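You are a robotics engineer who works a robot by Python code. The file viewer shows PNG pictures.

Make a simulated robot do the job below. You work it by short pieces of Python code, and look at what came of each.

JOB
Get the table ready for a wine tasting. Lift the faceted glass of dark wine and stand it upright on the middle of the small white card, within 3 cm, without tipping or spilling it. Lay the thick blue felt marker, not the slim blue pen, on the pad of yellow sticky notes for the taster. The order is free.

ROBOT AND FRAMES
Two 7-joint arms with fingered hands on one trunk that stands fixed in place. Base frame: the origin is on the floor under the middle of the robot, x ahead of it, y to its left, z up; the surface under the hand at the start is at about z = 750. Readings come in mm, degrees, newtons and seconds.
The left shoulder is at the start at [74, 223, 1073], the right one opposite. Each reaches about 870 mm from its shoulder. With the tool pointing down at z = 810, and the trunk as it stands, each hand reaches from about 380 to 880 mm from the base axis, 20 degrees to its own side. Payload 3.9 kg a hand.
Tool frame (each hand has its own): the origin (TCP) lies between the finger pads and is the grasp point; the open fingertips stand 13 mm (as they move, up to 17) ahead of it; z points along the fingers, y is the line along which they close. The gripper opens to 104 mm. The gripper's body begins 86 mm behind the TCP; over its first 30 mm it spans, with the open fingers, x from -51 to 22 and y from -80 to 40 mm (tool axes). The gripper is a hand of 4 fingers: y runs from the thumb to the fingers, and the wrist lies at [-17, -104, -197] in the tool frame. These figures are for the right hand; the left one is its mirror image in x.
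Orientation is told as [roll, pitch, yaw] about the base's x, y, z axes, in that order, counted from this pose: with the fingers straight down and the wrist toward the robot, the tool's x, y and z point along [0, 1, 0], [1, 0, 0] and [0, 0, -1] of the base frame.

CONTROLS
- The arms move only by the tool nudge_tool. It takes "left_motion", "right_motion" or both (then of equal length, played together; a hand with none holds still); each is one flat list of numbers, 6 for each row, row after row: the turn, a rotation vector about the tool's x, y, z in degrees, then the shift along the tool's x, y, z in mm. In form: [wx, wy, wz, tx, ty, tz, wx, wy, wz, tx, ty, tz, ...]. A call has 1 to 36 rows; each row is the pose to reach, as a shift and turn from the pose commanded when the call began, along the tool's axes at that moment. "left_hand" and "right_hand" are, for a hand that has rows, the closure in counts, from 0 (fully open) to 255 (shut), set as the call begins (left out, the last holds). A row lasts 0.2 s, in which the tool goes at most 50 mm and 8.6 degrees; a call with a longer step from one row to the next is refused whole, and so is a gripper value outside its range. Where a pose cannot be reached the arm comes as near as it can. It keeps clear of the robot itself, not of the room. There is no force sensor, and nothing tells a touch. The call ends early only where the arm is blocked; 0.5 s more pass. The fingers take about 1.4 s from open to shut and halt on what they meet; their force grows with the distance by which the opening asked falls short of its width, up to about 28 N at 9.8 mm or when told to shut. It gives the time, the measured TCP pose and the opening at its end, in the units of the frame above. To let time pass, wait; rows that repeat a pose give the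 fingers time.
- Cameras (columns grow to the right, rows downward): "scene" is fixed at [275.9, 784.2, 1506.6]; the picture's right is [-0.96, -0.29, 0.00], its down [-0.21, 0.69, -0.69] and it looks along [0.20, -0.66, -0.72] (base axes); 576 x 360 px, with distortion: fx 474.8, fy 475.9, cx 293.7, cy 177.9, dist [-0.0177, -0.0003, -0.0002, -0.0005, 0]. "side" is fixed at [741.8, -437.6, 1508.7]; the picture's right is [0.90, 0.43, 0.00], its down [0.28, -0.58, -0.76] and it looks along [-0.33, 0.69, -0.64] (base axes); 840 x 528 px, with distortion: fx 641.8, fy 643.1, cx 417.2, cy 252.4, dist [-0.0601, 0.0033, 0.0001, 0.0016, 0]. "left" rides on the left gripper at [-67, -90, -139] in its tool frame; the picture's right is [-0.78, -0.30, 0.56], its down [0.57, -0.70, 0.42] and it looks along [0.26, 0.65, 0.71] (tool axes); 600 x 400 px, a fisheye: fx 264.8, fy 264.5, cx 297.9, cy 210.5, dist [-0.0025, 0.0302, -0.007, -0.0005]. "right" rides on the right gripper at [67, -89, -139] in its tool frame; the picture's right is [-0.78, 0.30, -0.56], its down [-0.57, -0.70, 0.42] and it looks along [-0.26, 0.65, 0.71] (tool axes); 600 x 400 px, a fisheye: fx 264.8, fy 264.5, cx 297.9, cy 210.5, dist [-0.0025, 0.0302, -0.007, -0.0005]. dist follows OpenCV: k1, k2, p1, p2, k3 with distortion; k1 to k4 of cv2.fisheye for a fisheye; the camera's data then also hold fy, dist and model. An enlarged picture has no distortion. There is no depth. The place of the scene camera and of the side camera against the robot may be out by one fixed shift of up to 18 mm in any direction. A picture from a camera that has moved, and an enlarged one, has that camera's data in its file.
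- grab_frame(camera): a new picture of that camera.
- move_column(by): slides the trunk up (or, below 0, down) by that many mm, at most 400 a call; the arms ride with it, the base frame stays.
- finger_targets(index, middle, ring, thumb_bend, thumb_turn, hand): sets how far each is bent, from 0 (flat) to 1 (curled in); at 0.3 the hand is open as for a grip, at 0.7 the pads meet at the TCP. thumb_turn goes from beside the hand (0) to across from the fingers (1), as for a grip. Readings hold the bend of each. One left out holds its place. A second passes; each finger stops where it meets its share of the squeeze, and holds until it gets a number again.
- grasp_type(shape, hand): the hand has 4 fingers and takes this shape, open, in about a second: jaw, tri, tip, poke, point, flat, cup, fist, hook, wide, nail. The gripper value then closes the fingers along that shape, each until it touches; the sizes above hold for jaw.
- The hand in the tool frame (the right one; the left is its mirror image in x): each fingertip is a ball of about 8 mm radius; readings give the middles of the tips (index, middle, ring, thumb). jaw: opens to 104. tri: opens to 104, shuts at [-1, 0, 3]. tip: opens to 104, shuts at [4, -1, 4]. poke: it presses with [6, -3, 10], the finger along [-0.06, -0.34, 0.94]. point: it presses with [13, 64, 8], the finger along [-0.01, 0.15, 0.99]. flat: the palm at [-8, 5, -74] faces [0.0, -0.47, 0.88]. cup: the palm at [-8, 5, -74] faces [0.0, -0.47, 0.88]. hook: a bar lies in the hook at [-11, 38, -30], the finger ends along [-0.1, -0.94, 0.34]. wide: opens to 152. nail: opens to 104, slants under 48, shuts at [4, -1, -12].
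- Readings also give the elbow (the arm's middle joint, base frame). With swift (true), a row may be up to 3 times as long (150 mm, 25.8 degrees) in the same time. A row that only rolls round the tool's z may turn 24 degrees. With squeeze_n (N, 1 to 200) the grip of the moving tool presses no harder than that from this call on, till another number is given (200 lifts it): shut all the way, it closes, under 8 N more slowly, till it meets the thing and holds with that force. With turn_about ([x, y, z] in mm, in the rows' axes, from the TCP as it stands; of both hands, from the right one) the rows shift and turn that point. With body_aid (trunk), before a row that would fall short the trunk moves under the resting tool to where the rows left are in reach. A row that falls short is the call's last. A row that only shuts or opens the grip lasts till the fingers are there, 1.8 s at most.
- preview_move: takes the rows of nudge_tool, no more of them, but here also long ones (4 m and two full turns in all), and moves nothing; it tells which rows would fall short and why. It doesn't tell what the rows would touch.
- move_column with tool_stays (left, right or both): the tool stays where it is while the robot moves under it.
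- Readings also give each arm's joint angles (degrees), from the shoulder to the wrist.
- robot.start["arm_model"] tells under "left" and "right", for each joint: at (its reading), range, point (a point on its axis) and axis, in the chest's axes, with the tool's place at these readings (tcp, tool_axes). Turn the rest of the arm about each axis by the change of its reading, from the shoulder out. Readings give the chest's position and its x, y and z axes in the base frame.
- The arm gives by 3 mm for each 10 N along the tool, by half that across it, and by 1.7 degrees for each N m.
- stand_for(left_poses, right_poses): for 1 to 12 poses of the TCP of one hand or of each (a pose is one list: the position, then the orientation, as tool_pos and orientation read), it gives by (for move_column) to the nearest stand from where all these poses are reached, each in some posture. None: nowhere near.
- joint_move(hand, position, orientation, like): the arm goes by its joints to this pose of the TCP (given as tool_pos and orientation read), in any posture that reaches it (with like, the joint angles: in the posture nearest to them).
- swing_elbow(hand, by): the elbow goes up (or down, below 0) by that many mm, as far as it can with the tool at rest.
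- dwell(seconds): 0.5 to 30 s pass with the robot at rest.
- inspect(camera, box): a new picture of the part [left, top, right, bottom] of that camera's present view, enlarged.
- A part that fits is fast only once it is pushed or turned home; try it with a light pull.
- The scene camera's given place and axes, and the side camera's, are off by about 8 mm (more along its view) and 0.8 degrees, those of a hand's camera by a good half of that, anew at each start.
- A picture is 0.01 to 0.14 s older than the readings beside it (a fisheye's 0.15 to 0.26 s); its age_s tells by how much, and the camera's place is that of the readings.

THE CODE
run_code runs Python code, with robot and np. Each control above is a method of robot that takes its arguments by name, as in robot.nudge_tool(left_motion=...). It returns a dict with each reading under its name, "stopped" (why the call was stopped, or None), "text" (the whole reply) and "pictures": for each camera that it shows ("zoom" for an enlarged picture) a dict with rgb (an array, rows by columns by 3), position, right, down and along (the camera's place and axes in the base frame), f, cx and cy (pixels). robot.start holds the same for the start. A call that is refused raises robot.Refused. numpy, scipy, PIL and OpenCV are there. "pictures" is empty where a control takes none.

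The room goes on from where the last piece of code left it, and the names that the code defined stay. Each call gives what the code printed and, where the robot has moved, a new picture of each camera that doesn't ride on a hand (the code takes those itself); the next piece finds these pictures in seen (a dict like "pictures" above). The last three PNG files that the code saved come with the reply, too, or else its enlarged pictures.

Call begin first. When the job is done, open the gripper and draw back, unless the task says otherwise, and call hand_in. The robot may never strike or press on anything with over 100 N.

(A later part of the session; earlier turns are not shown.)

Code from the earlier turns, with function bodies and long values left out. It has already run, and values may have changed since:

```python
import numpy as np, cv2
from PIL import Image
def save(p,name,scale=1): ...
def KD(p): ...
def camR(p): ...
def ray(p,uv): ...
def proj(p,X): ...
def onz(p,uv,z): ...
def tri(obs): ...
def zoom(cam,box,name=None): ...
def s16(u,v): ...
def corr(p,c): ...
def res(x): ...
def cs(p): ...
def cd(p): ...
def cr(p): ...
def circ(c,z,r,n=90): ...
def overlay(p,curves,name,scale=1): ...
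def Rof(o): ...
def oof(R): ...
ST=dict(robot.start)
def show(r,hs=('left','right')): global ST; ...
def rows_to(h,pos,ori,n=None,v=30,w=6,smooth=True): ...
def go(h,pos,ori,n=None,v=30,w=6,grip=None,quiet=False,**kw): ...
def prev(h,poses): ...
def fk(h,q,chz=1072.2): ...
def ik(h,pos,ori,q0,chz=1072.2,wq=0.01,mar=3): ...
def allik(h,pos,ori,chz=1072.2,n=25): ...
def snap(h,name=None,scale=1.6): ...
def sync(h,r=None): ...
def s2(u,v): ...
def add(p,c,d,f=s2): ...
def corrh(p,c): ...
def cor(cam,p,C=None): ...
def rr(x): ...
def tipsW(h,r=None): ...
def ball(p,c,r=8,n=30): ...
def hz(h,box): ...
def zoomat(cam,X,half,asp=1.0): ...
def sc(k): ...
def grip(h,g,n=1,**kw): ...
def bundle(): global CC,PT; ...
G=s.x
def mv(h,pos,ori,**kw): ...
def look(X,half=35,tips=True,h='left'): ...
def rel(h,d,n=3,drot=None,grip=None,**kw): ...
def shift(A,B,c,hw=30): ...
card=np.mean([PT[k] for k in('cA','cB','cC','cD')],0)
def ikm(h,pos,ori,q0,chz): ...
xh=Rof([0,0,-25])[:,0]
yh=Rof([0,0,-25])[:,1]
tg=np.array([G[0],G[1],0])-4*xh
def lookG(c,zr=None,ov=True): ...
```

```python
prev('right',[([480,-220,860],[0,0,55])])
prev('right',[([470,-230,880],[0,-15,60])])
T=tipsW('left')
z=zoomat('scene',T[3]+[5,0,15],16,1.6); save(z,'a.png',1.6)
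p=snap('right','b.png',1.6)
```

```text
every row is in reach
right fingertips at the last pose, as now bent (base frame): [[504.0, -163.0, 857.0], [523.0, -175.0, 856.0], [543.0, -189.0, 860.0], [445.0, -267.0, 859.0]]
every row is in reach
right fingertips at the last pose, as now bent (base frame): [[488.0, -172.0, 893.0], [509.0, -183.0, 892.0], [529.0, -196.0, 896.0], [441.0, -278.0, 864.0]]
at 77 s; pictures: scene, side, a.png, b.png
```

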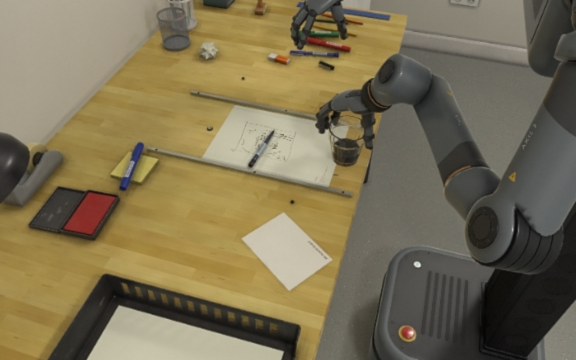

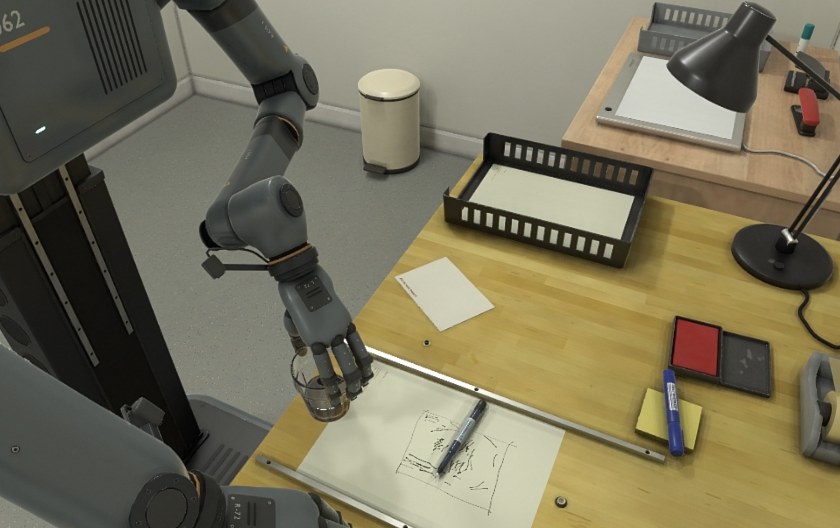

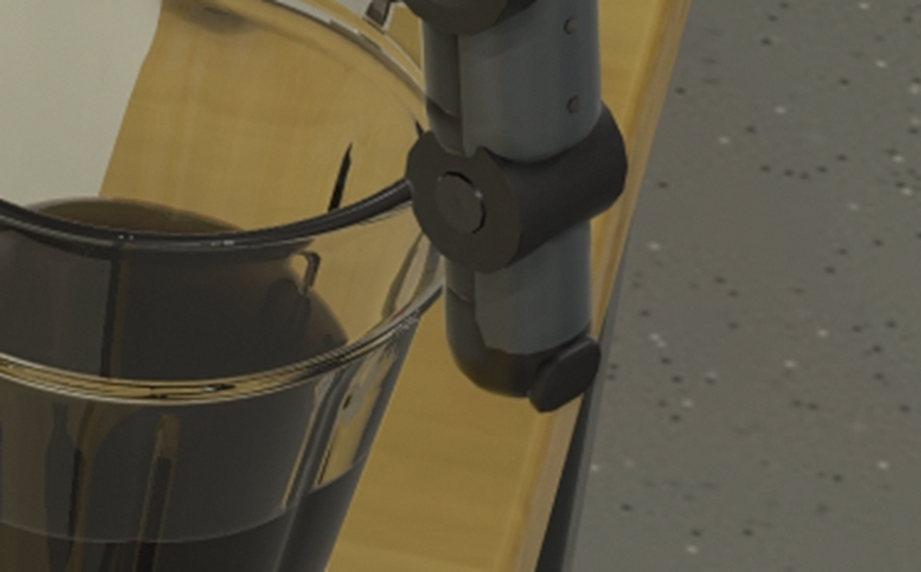

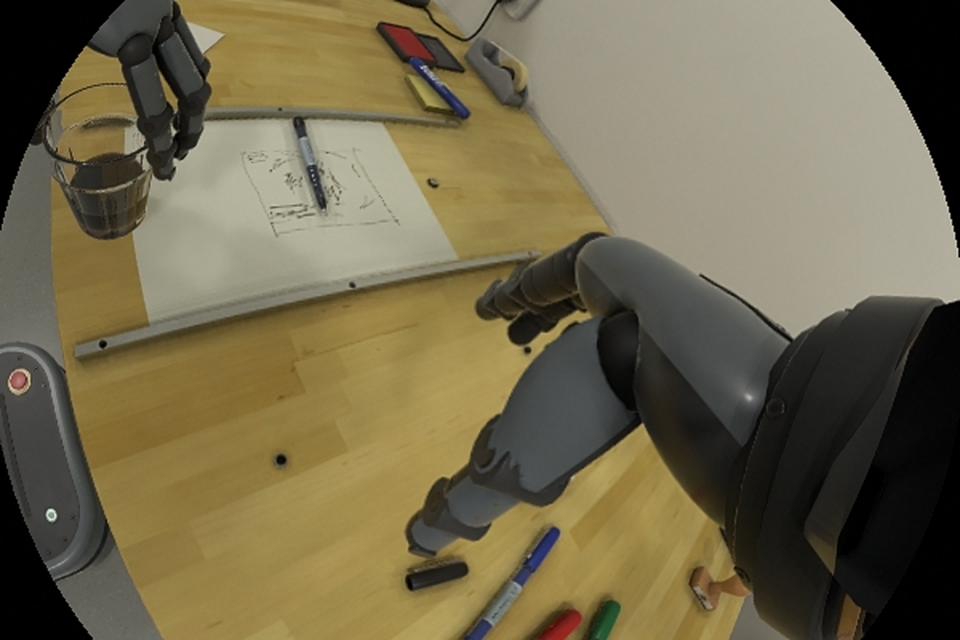

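```python
rel('left',[0,0,4],n=4)
mv('right',[450,-235,875],[0,-15,60],v=20)
show(ST,('left',))
z=zoomat('right',np.array([391,6,810.]),85); save(z,'c.png',1.5)
```

```text
t 77.8 stopped None chest [0.1, 0.8, 1271.7]
left [387.1, 3.6, 828.9] [0.0, -0.1, -25.0] w 92.3 bend [0.33, 0.34, 0.35, 0.34, 0.98] 
  tips [[-11.6, 55.1, 3.8], [11.5, 54.5, 3.0], [34.5, 53.9, -0.1], [0.1, -55.2, 2.4]] 
  q [8.0, 34.4, -65.0, 119.4, -7.2, -65.4, 51.8] elbow [123.3, 363.6, 1021.9]
t 79.8 stopped None chest [0.0, 0.9, 1271.8]
right [450.7, -235.6, 877.3] [-0.2, -14.9, 59.9] w 103.8 bend [0.3, 0.3, 0.3, 0.3, 0.98] 
  tips [[12.8, 58.6, 3.6], [-10.8, 60.5, 3.9], [-34.9, 60.7, 0.5], [0.0, -59.5, -0.2]] 
  q [93.0, 76.0, -139.0, 101.3, -139.4, -27.4, -141.8] elbow [261.0, -450.6, 1350.4]
t 79.8 stopped None chest [0.0, 0.9, 1271.8]
left [386.9, 3.7, 828.8] [-0.1, -0.1, -25.0] w 91.0 bend [0.35, 0.34, 0.35, 0.35, 0.98] 
  tips [[-12.7, 53.6, 3.8], [11.5, 54.5, 3.0], [34.2, 54.5, 0.1], [0.1, -55.2, 2.4]] 
  q [8.0, 34.4, -65.0, 119.4, -7.3, -65.3, 51.8] elbow [123.3, 363.6, 1021.9]
at 80 s; pictures: scene, side, c.png
```

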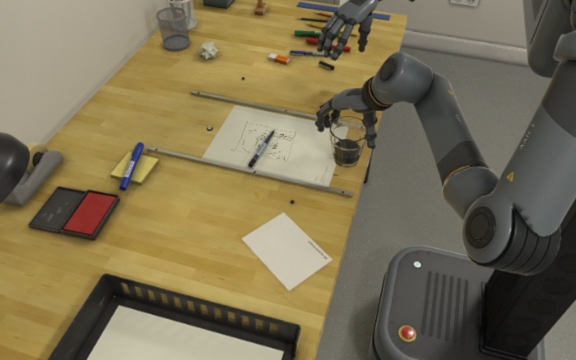

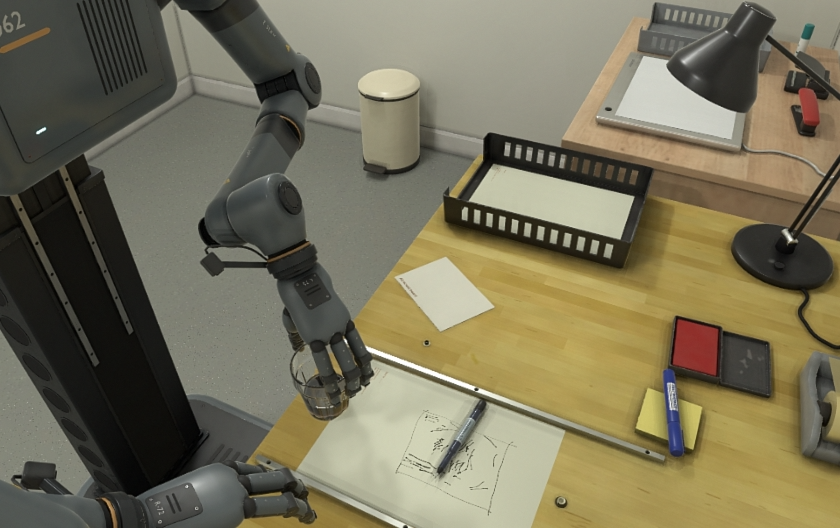

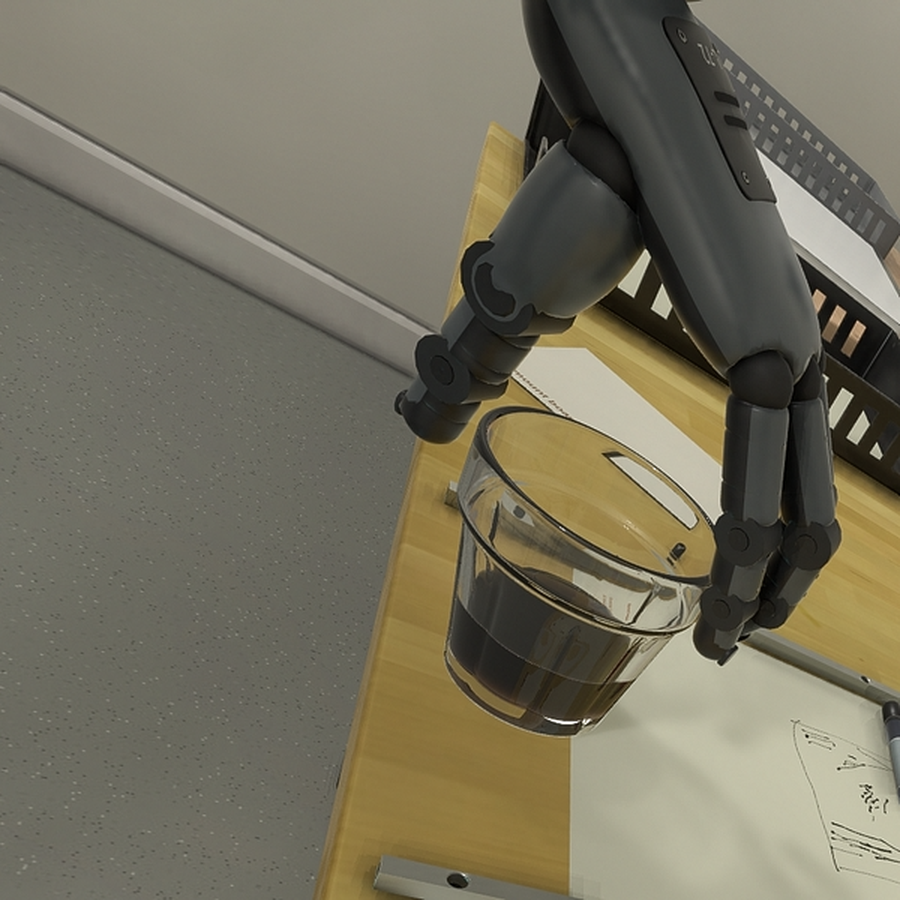

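```python
def virt(q,X,f=1400,W=900,H=700):
    a=np.array(X,float)-q['position']; a/=np.linalg.norm(a); r=np.cross(a,[0,0,1.]); r/=np.linalg.norm(r); d=np.cross(a,r)
    v=dict(position=q['position'],right=r,down=d,along=a,f=f,cx=W/2,cy=H/2)
    uu,vv=np.meshgrid(np.arange(W),np.arange(H)); P=q['position']+300*(a+((uu.ravel()-W/2)/f)[:,None]*r+((vv.ravel()-H/2)/f)[:,None]*d)
    if 'model' in q: m=proj(q,P)
    else:
        c=(P-q['position'])@camR(q).T; m=np.c_[q['f']*c[:,0]/c[:,2]+q['cx'],q['f']*c[:,1]/c[:,2]+q['cy']]
    m=m.reshape(H,W,2).astype(np.float32); v['rgb']=cv2.remap(q['rgb'],m[...,0],m[...,1],cv2.INTER_CUBIC); return v
def rview(X,half=58,name='c.png',curves=(),f=1500):
    z=zoomat('right',np.array(X,float),half); v=virt(cor('right',z),X,f); overlay(v,list(curves),name,1); return v
G2=G.copy(); G2[:2]+=2.2*yh[:2]
v=rview([391,6,812],curves=[np.vstack([ball(cor('right',z),t,n=14) for t in tipsW('left')]),circ(G2,G[2],G[3],40),circ(G2,750,29,30)])
zc=zoomat('scene',np.array([391,6,812.]),36,1.6); q=cor('scene',zc)
overlay(q,[np.vstack([ball(q,t,n=14) for t in tipsW('left')]),circ(G2,G[2],G[3],40),circ(G2,750,29,30)],'b.png',1.7)
print([round(float(np.hypot(*(t[:2]-G2[:2]))-8-42),1) for t in tipsW('left')])
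```

```text
[1.9, 0.9, 8.9, 9.5]
at 80 s; pictures: c.png, b.png
```

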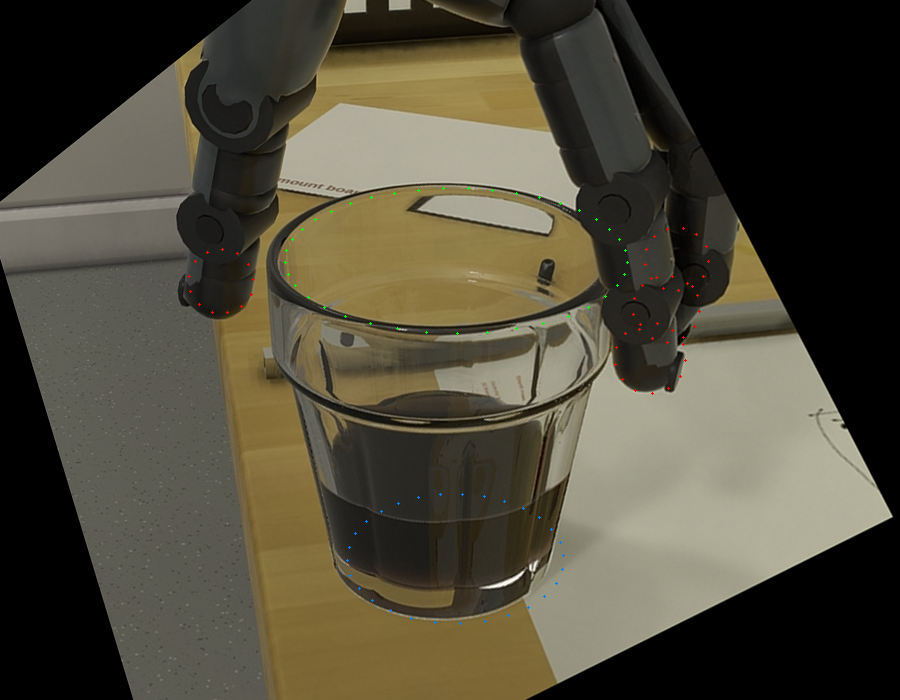

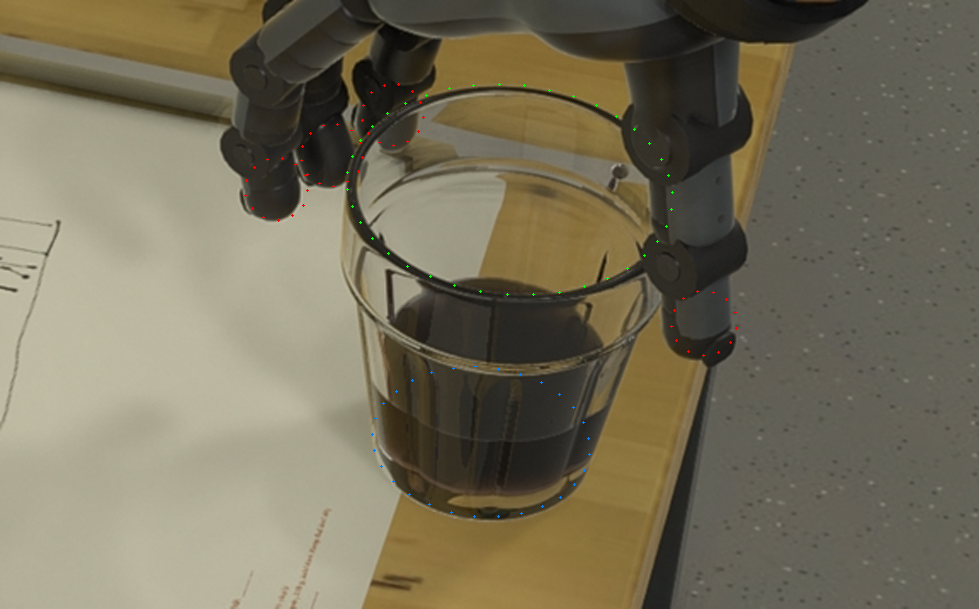

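```python
sync('left')
rel('left',1.5*yh,n=3)
grip('left',255,n=2,squeeze_n=6)
r=robot.dwell(seconds=2); show(r,('left',))
def views(c,zb=750,half=58):
    cur=[circ(c,zb+88.8,G[3],40),circ(c,zb,29,30)]
    X=np.array([c[0],c[1],zb+60.])
    v=rview(X,half,curves=cur,f=1500*58/half)
    zc=zoomat('scene',X,36,1.6); q=cor('scene',zc); overlay(q,cur,'b.png',1.7)
    zs=zoomat('side',X,52,1.6); q2=cor('side',zs); overlay(q2,cur,'a.png',1.1)
    return v,q,q2
_=views(G2)
```

```text
t 80.6 stopped None chest [0.0, 0.8, 1271.8]
left [389.0, 2.4, 828.9] [-0.1, -0.2, -25.0] w 91.0 bend [0.35, 0.34, 0.35, 0.35, 0.98] 
  tips [[-12.7, 53.6, 3.8], [11.5, 54.5, 3.0], [34.2, 54.5, 0.1], [0.1, -55.2, 2.4]] 
  q [8.2, 34.2, -64.9, 119.1, -7.0, -65.3, 51.7] elbow [126.8, 362.1, 1022.1]
t 81.9 stopped None chest [-0.1, 0.8, 1271.8]
left [388.8, 2.3, 828.9] [-0.1, -0.2, -25.0] w 79.1 bend [0.42, 0.4, 0.45, 0.39, 0.99] 
  tips [[-10.9, 43.9, 3.6], [11.0, 46.0, 4.6], [33.2, 39.3, 0.6], [0.4, -49.5, 3.2]] 
  q [8.2, 34.2, -64.9, 119.1, -7.1, -65.3, 51.8] elbow [126.8, 362.1, 1022.1]
t 83.9 stopped None chest [0.0, 0.7, 1271.8]
left [389.0, 2.3, 828.8] [-0.1, -0.3, -25.0] w 78.2 bend [0.42, 0.41, 0.46, 0.39, 0.99] 
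  tips [[-10.9, 43.9, 3.6], [11.0, 46.0, 4.6], [32.8, 39.0, 0.6], [0.9, -49.3, 2.5]] 
  q [8.2, 34.2, -64.9, 119.1, -7.2, -65.1, 51.8] elbow [126.8, 362.1, 1022.1]
at 84 s; pictures: scene, side, c.png, b.png, a.png
```

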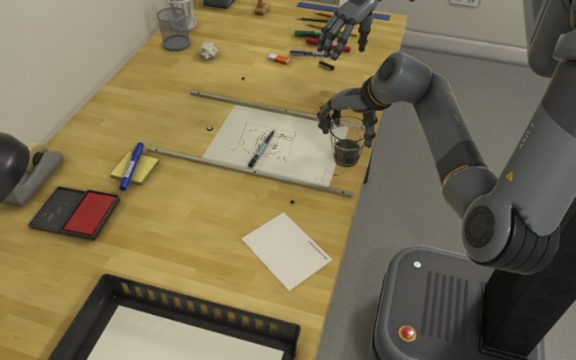

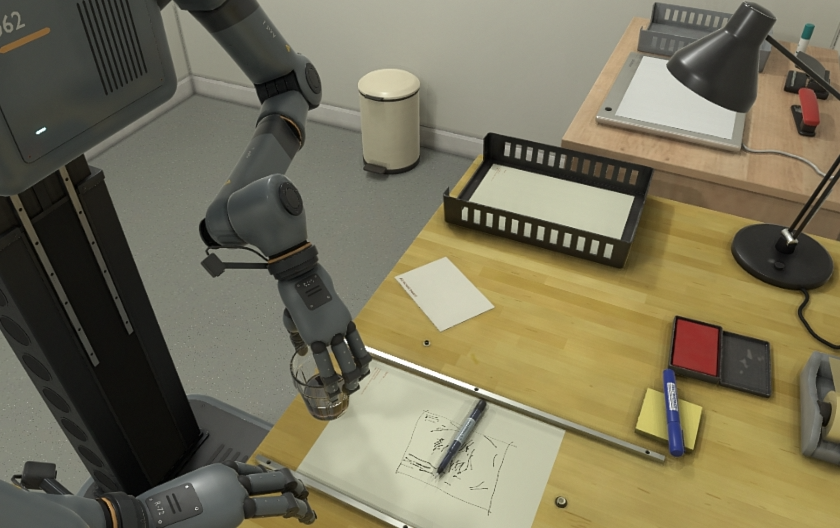

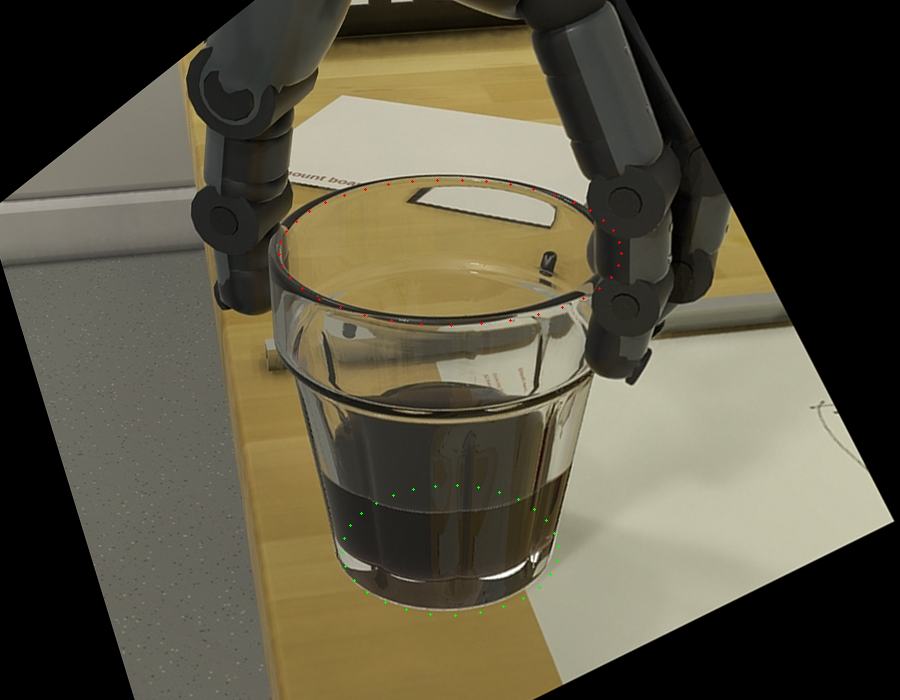

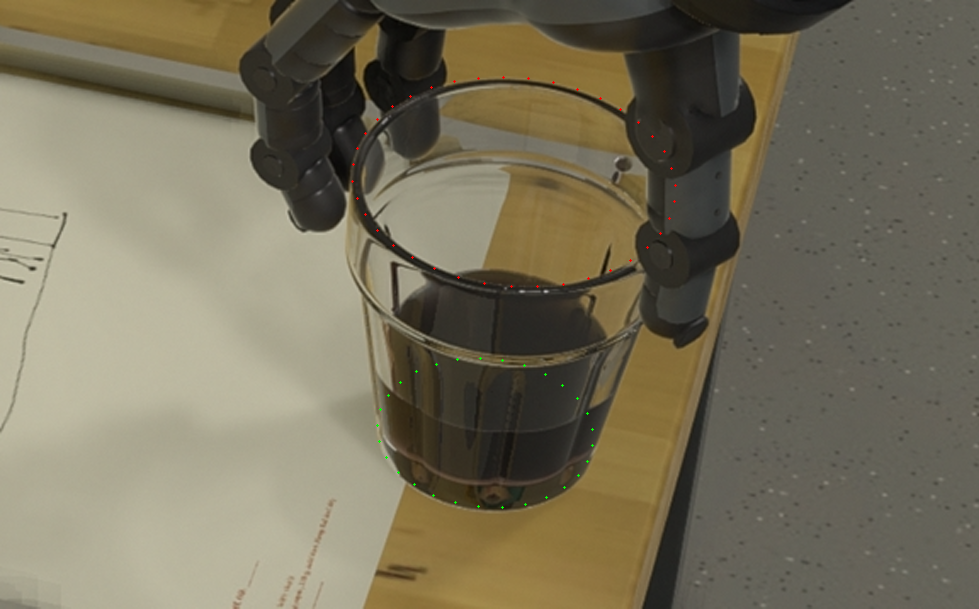

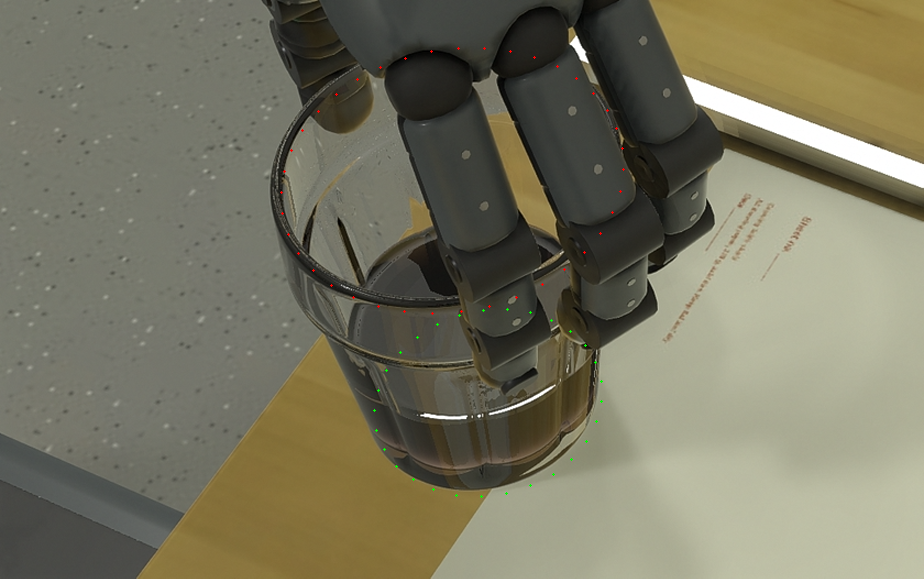

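```python
grip('left',255,n=4,squeeze_n=16)
r=robot.dwell(seconds=1); show(r,('left',))
zG=ST['left_tool_pos'][2]; pG=np.array(ST['left_tool_pos'])
L0=zoom('left',[250,150,470,370])
rel('left',[0,0,12],n=8)
L1=zoom('left',[250,150,470,370])
Image.fromarray(np.hstack([L0['rgb'],L1['rgb']])).save('d.png')
G3=np.array([391,7.])
v=rview([391,7,820],58,curves=[circ(G3,762+88.8,G[3],40),circ(G3,762,29,30)])
zc=zoomat('scene',np.array([391,7,820.]),36,1.6); q=cor('scene',zc); overlay(q,[circ(G3,762+88.8,G[3],40),circ(G3,762,29,30)],'b.png',1.7)
```

```text
t 84.8 stopped None chest [0.0, 0.7, 1271.8]
left [388.9, 2.4, 828.8] [-0.1, -0.2, -25.0] w 77.6 bend [0.42, 0.41, 0.46, 0.39, 0.99] 
  tips [[-11.0, 42.6, 3.5], [11.1, 45.5, 3.5], [32.8, 39.0, 0.6], [0.2, -47.3, 3.6]] 
  q [8.2, 34.2, -64.9, 119.1, -7.2, -65.2, 51.8] elbow [126.8, 362.1, 1022.1]
t 85.8 stopped None chest [-0.1, 0.8, 1271.8]
left [388.9, 2.4, 828.8] [-0.1, -0.2, -25.0] w 77.6 bend [0.42, 0.41, 0.46, 0.39, 0.99] 
  tips [[-11.0, 42.6, 3.5], [11.1, 45.5, 3.5], [32.8, 39.0, 0.6], [0.2, -47.3, 3.6]] 
  q [8.2, 34.2, -64.9, 119.1, -7.2, -65.2, 51.8] elbow [126.8, 362.1, 1022.1]
t 87.6 stopped None chest [0.2, 0.7, 1271.8]
left [388.7, 4.3, 840.7] [-0.1, -0.1, -25.0] w 77.5 bend [0.42, 0.41, 0.46, 0.39, 0.99] 
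  tips [[-11.0, 42.6, 3.5], [11.0, 45.5, 3.7], [32.8, 39.0, 0.6], [1.1, -47.6, 2.6]] 
  q [8.5, 34.5, -64.4, 121.0, -6.2, -67.0, 51.1] elbow [128.0, 363.2, 1024.1]
at 88 s; pictures: scene, side, d.png, c.png, b.png
```

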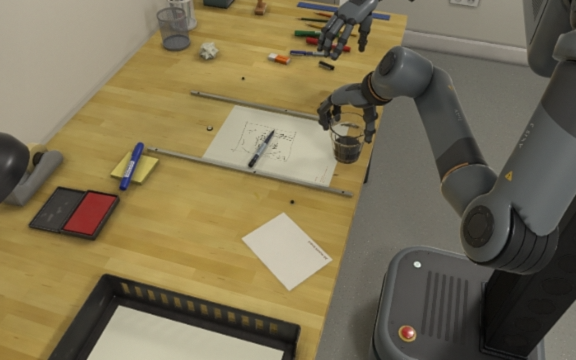

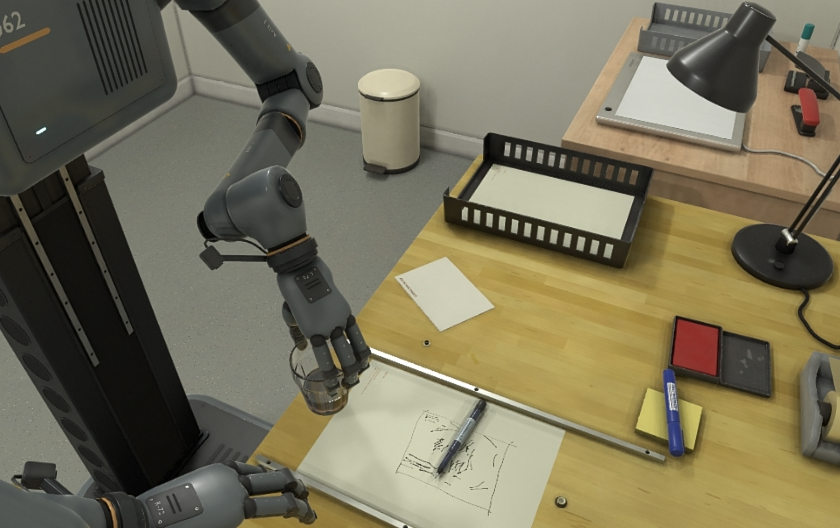

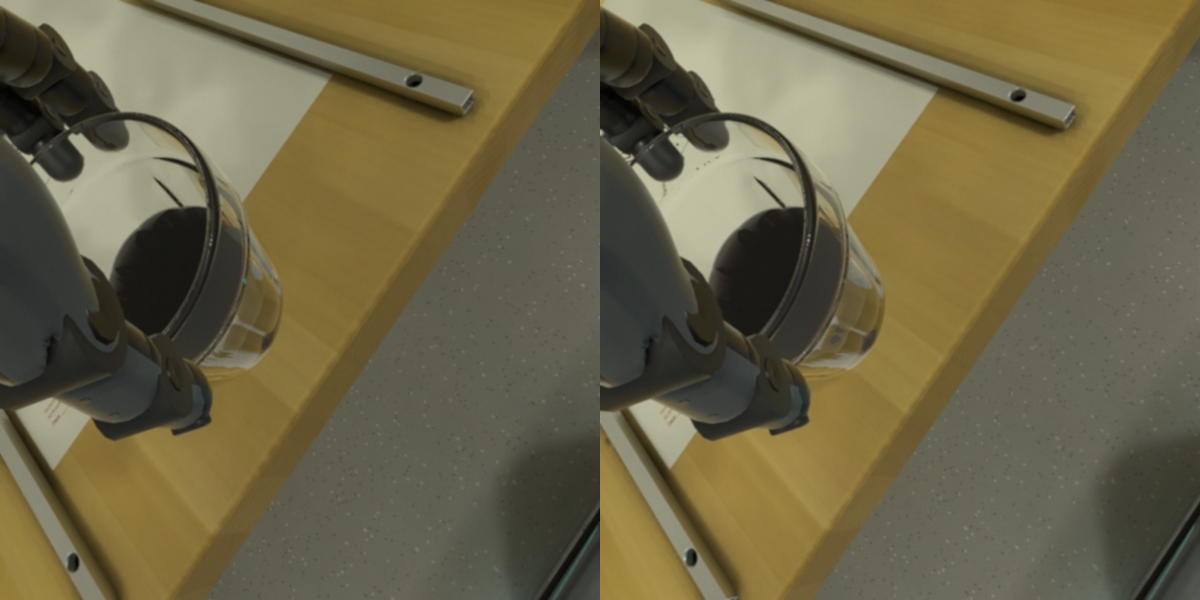

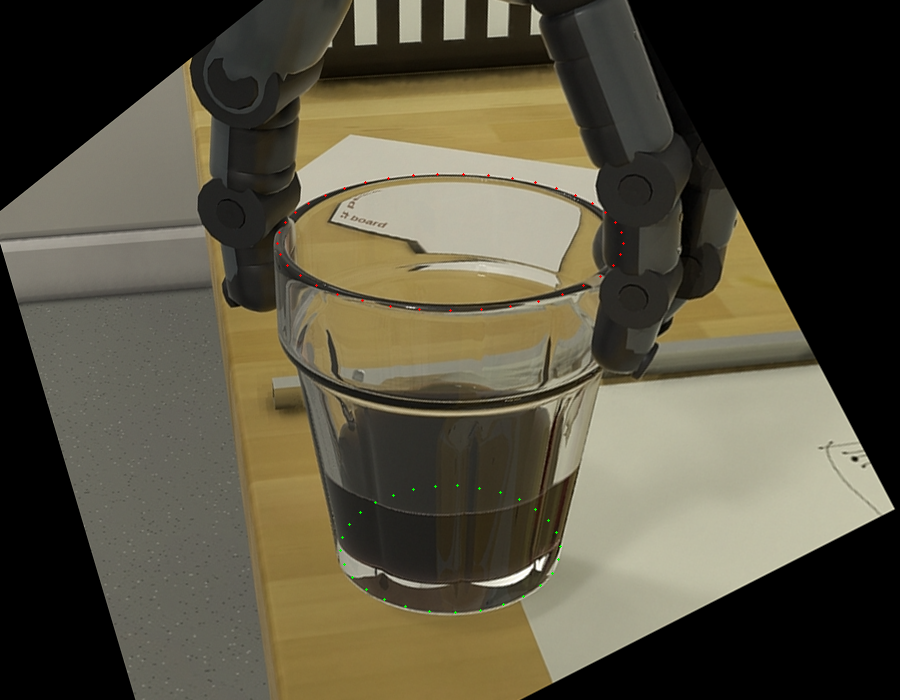

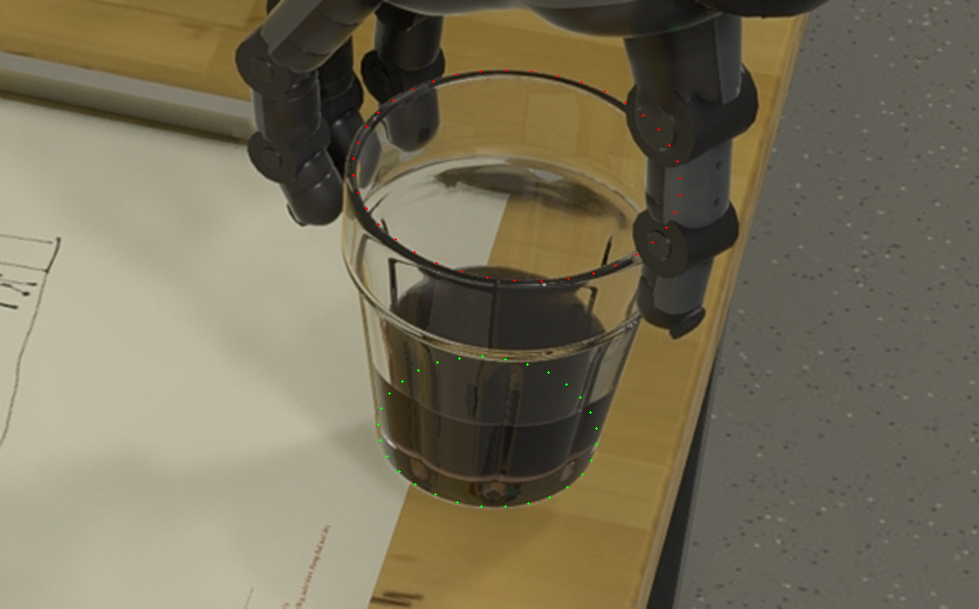

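```python
off=np.array([2.0,3.3]); tc=card[:2]-off
sync('left')
prev('left',[([392,6,865],[0,0,-25])]+[([392+(tc[0]-392)*s,6+(tc[1]-6)*s,865],[0,0,-25]) for s in np.linspace(.1,1,10)]+[([tc[0],tc[1],828],[0,0,-25])])
mv('left',[392,6,865],[0,0,-25],n=8)
L2=zoom('left',[250,150,470,370])
mv('left',[tc[0],tc[1],865],[0,0,-25],n=32)
L3=zoom('left',[250,150,470,370])
Image.fromarray(np.hstack([L2['rgb'],L3['rgb']])).save('d.png')
def views2(zb,c=None,k=1):
    c=card if c is None else c
    cur=[circ(c,zb+88.8,G[3],40),circ(c,zb,29,30)]
    X=np.array([c[0],c[1],zb+35.])
    zc=zoomat('scene',X,50,1.6); q=cor('scene',zc); overlay(q,cur,'b.png',1.7)
    zs=zoomat('side',X,52,1.6); q2=cor('side',zs); overlay(q2,cur,'a.png',1.1)
    return q,q2
_=views2(750+ST['left_tool_pos'][2]-zG)
```

```text
every row is in reach
left fingertips at the last pose, as now bent (base frame): [[478.0, 251.0, 825.0], [490.0, 269.0, 825.0], [493.0, 292.0, 829.0], [401.0, 300.0, 826.0]]
t 89.5 stopped None chest [0.2, 0.8, 1271.8]
left [392.7, 5.7, 865.5] [0.3, 0.4, -25.0] w 77.5 bend [0.42, 0.41, 0.46, 0.39, 0.99] 
  tips [[-11.0, 42.6, 3.5], [11.0, 45.5, 3.7], [32.8, 39.0, 0.6], [1.1, -47.6, 2.6]] 
  q [9.8, 34.6, -62.9, 124.6, -3.6, -71.3, 49.6] elbow [135.0, 365.1, 1023.4]
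t 96.4 stopped None chest [-0.1, 0.4, 1272.9]
left [444.4, 279.9, 862.0] [-0.2, -0.1, -25.0] w 77.6 bend [0.43, 0.41, 0.46, 0.38, 1.0] 
  tips [[-11.0, 42.6, 3.5], [10.9, 45.2, 4.3], [32.8, 39.0, 0.6], [1.1, -47.6, 2.6]] 
  q [-4.6, 78.9, -37.4, 125.0, 30.7, -31.6, 36.7] elbow [79.1, 505.8, 1201.0]
at 96 s; pictures: scene, side, d.png, b.png, a.png
```

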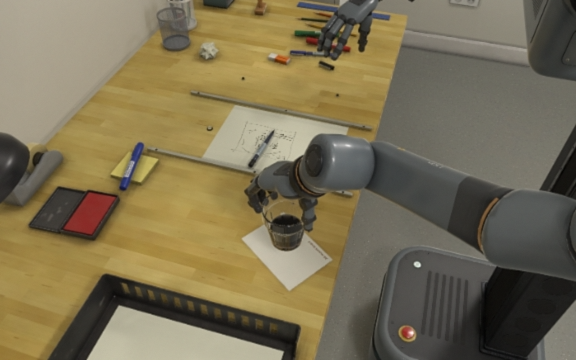

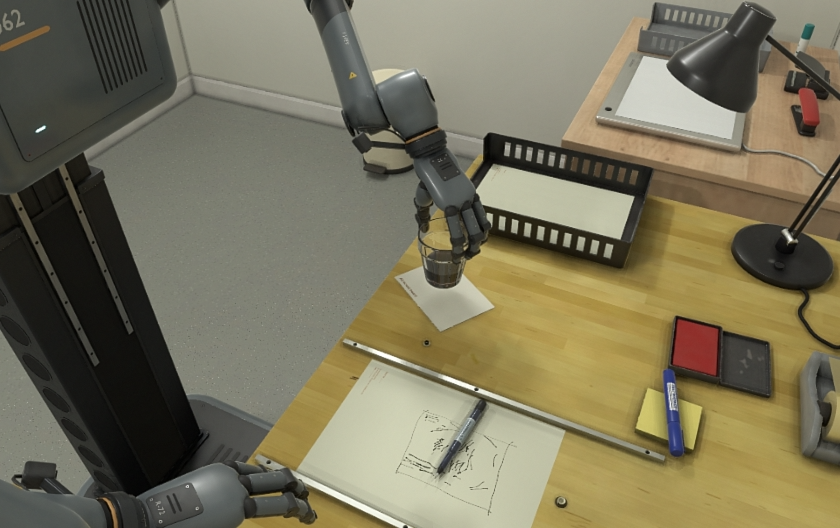

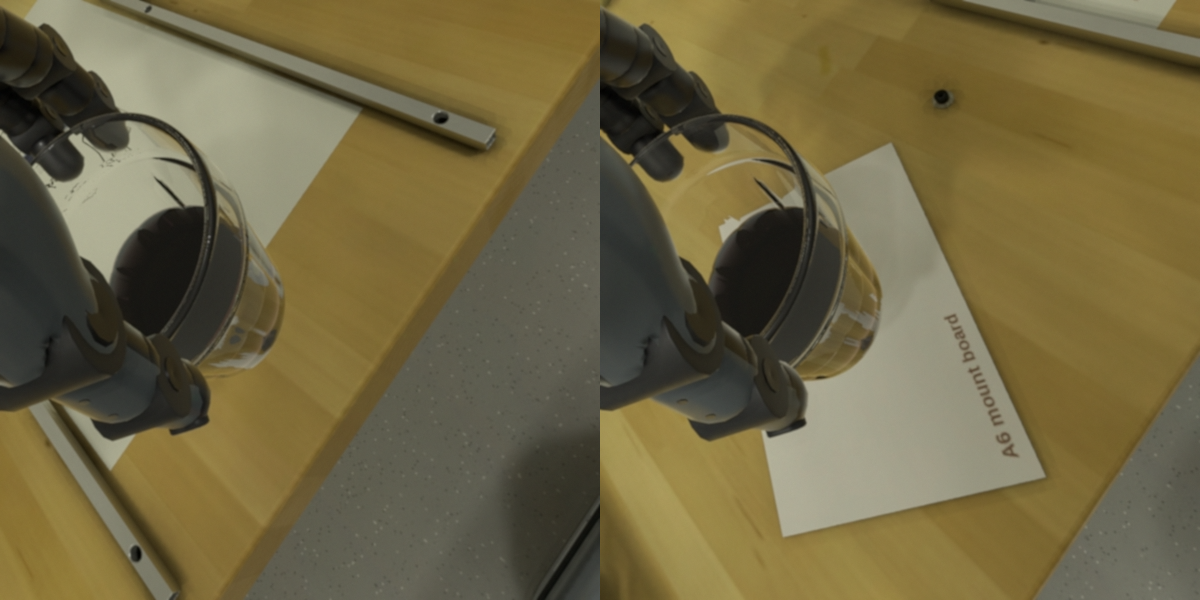

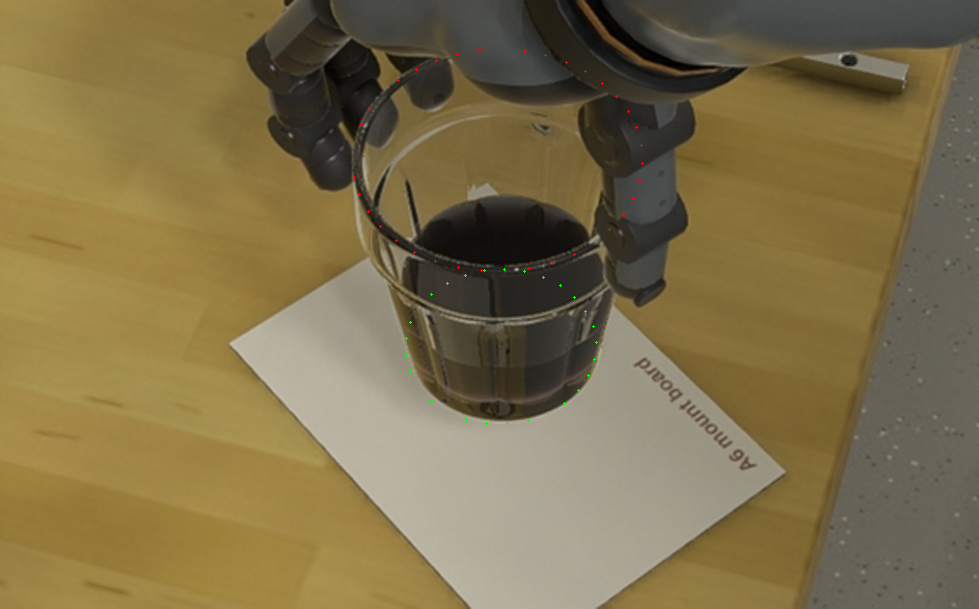

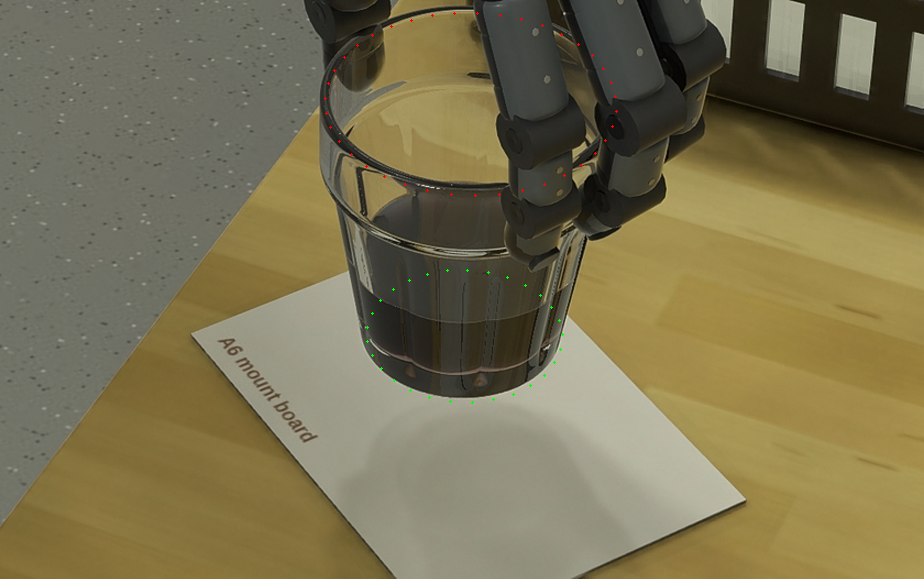

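```python
mv('left',[tc[0]+0.5,tc[1],835],[0,0,-25],n=12)
box=[385,240,505,335]
A=zoom('side',box)
def probe(d):
    global A
    rel('left',[0,0,d],n=4); B=zoom('side',box,'a.png')
    zb=max(750,750+ST['left_tool_pos'][2]-zG); q=cor('side',B)
    cs_=[proj(q,np.array([card[0]+5,card[1]-25,zb+6])),proj(q,tipsW('left')[0]+[0,0,15])]
    print('   ',[shift(A,B,c,28) for c in cs_],'px/mm',proj(q,card-[0,0,1])-proj(q,card)); A=B
probe(-3); probe(-2.5)
```

```text
t 99.1 stopped None chest [-0.0, 0.4, 1272.9]
left [443.1, 279.4, 837.5] [-0.2, -0.1, -25.0] w 77.6 bend [0.43, 0.41, 0.46, 0.38, 0.99] 
  tips [[-11.0, 42.6, 3.5], [10.9, 45.2, 4.3], [32.8, 39.0, 0.6], [-0.4, -47.9, 2.8]] 
  q [-4.3, 74.7, -39.5, 121.2, 28.2, -30.7, 35.3] elbow [80.8, 498.8, 1177.3]
t 100.0 stopped None chest [-0.1, 0.4, 1272.9]
left [443.2, 279.2, 835.1] [-0.3, 0.0, -25.1] w 77.6 bend [0.43, 0.41, 0.46, 0.38, 0.99] 
  tips [[-11.0, 42.6, 3.5], [10.9, 45.2, 4.3], [32.8, 39.0, 0.6], [-0.4, -47.9, 2.8]] 
  q [-4.4, 74.4, -39.6, 120.9, 28.0, -30.5, 35.2] elbow [76.0, 498.1, 1173.8]
    [(-1, 4, 0.99), (-1, 6, 0.94)] px/mm [-0.1  2.4]
t 101.0 stopped None chest [-0.1, 0.4, 1272.9]
left [443.5, 278.5, 830.9] [-0.3, 0.0, -25.1] w 77.6 bend [0.43, 0.41, 0.46, 0.38, 0.99] 
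  tips [[-11.0, 42.6, 3.5], [10.9, 45.2, 4.3], [32.8, 39.0, 0.6], [-0.4, -47.9, 2.8]] 
  q [-4.2, 73.6, -40.0, 120.3, 27.6, -30.6, 35.0] elbow [77.1, 495.6, 1169.4]
    [(-1, 12, 0.99), (-1, 14, 0.95)] px/mm [-0.1  2.4]
at 101 s; pictures: scene, side, a.png
```

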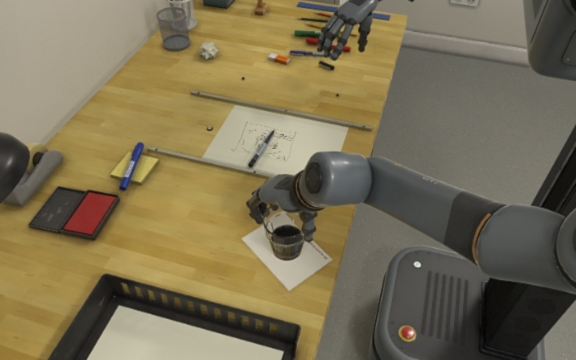

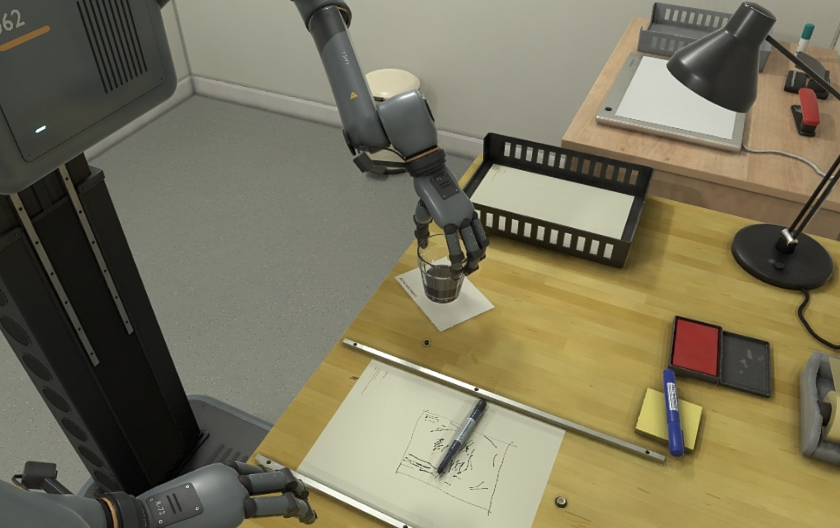

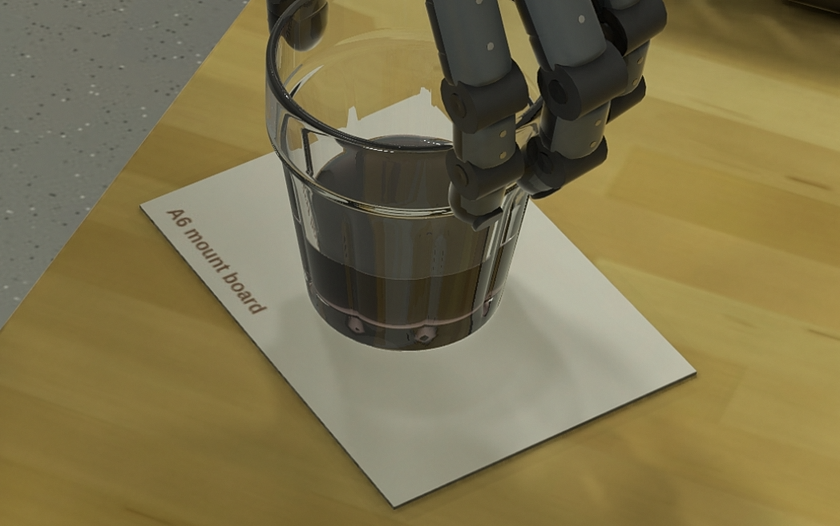

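```python
probe(-2); probe(-1.5)
L4=zoom('left',[250,150,470,370])
Image.fromarray(np.hstack([L3['rgb'],L4['rgb']])).save('d.png')
```

```text
t 102.0 stopped None chest [-0.4, 0.1, 1273.0]
left [443.2, 278.3, 830.4] [-0.3, 0.0, -25.1] w 77.4 bend [0.43, 0.41, 0.46, 0.38, 0.99] 
  tips [[-11.0, 42.6, 3.5], [10.9, 45.2, 4.3], [32.8, 39.0, 0.6], [-0.4, -47.9, 2.8]] 
  q [-4.3, 73.4, -40.0, 120.0, 27.4, -30.4, 34.9] elbow [77.1, 495.6, 1169.4]
    [(1, -22, 0.79), (0, 1, 0.97)] px/mm [-0.1  2.4]
t 102.9 stopped None chest [-0.8, -0.3, 1273.3]
left [443.1, 278.0, 830.1] [-0.2, 0.0, -25.1] w 77.3 bend [0.43, 0.41, 0.46, 0.38, 0.99] 
  tips [[-11.0, 42.6, 3.5], [10.9, 45.2, 4.3], [32.8, 39.0, 0.6], [-0.4, -47.9, 2.8]] 
  q [-4.2, 73.3, -40.1, 120.0, 27.4, -30.6, 34.9] elbow [79.0, 495.1, 1171.2]
    [(-1, 0, 0.92), (-1, 0, 0.98)] px/mm [-0.1  2.4]
at 103 s; pictures: scene, side, a.png, d.png
```

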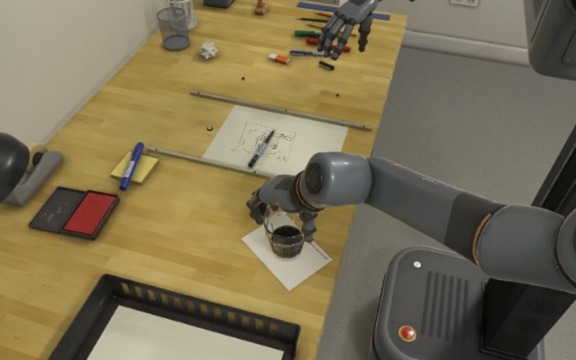

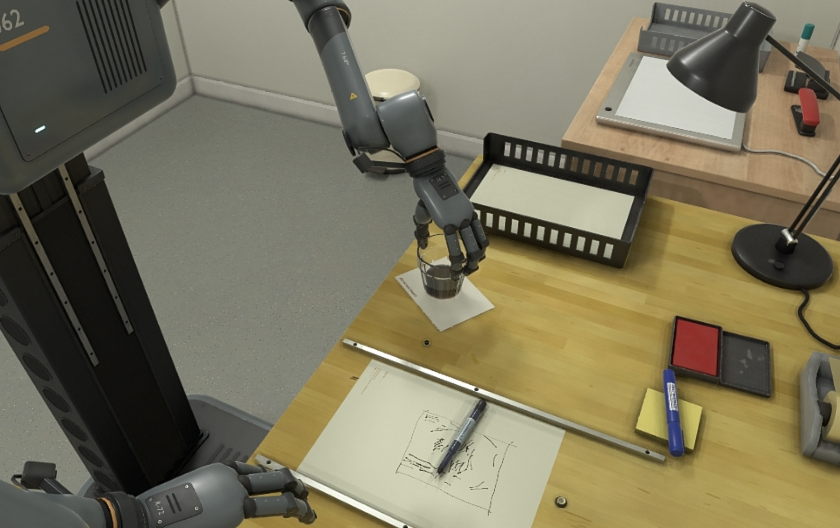

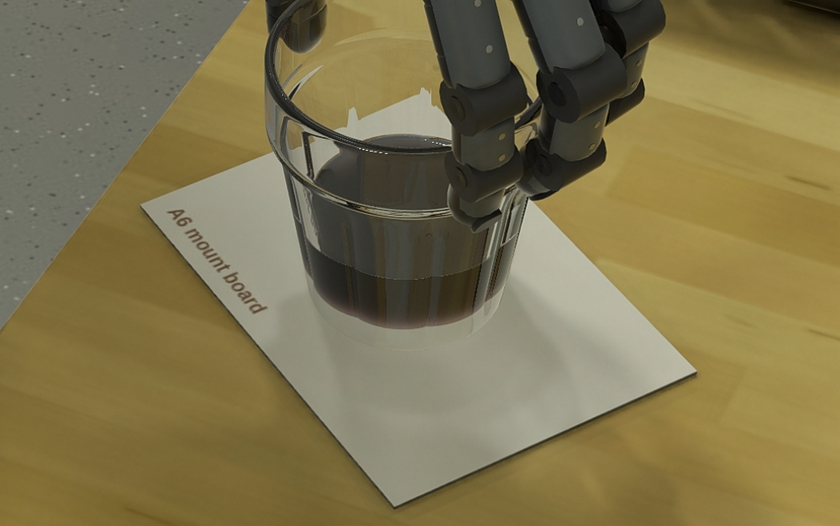

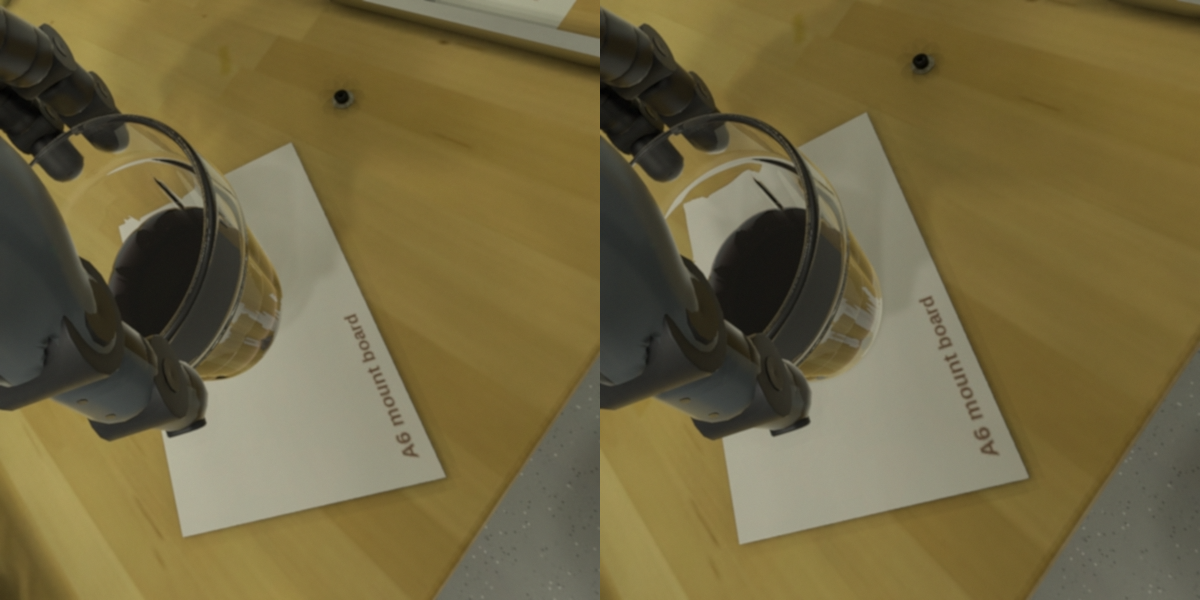

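```python
rel('left',[0,0,1.5],n=3)
grip('left',255,n=3,squeeze_n=4)
grip('left',0,n=5)
r=robot.dwell(seconds=1); show(r,('left',))
q,q2=views2(750.8)
zl=zoom('left',[250,150,470,370],'c.png')
print([round(float(np.hypot(*(t[:2]-card[:2]))-8-42),1) for t in tipsW('left')])
```

```text
t 103.6 stopped None chest [-0.5, -0.1, 1273.2]
left [443.0, 278.0, 830.4] [-0.2, 0.1, -24.9] w 77.3 bend [0.43, 0.41, 0.46, 0.38, 0.99] 
  tips [[-11.0, 42.6, 3.5], [10.9, 45.2, 4.3], [32.8, 39.0, 0.6], [-0.4, -47.9, 2.8]] 
  q [-4.2, 73.4, -40.0, 120.1, 27.5, -30.6, 34.9] elbow [79.0, 495.1, 1171.2]
t 104.7 stopped None chest [-0.5, -0.2, 1273.3]
left [444.4, 277.2, 830.1] [-0.3, -0.1, -25.0] w 79.4 bend [0.42, 0.41, 0.46, 0.38, 0.99] 
  tips [[-11.0, 42.6, 3.5], [10.9, 45.2, 4.3], [32.8, 39.0, 0.6], [-0.6, -49.8, 3.0]] 
  q [-4.3, 73.4, -40.0, 120.1, 27.3, -30.5, 35.0] elbow [79.0, 495.1, 1171.2]
t 110.6 stopped None chest [-0.4, -0.1, 1273.2]
left [443.0, 278.0, 827.9] [-0.2, 0.0, -25.2] w 92.4 bend [0.32, 0.3, 0.3, 0.37, 0.98] 
  tips [[-11.5, 57.4, 2.4], [11.0, 60.2, 3.9], [34.8, 59.7, -0.1], [-0.2, -59.7, 0.6]] 
  q [-4.3, 73.3, -40.0, 120.0, 27.4, -30.5, 34.9] elbow [79.0, 495.1, 1171.2]
t 111.6 stopped None chest [-0.4, -0.1, 1273.2]
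left [443.0, 278.0, 827.9] [-0.3, 0.0, -25.0] w 92.4 bend [0.32, 0.3, 0.3, 0.37, 0.98] 
  tips [[-11.5, 57.4, 2.4], [11.0, 60.2, 3.9], [34.8, 59.7, -0.1], [-0.2, -59.7, 0.6]] 
  q [-4.3, 73.3, -40.0, 120.0, 27.4, -30.5, 34.9] elbow [79.0, 495.1, 1171.2]
[9.6, 9.9, 15.9, 10.5]
at 112 s; pictures: scene, side, b.png, a.png, c.png
```

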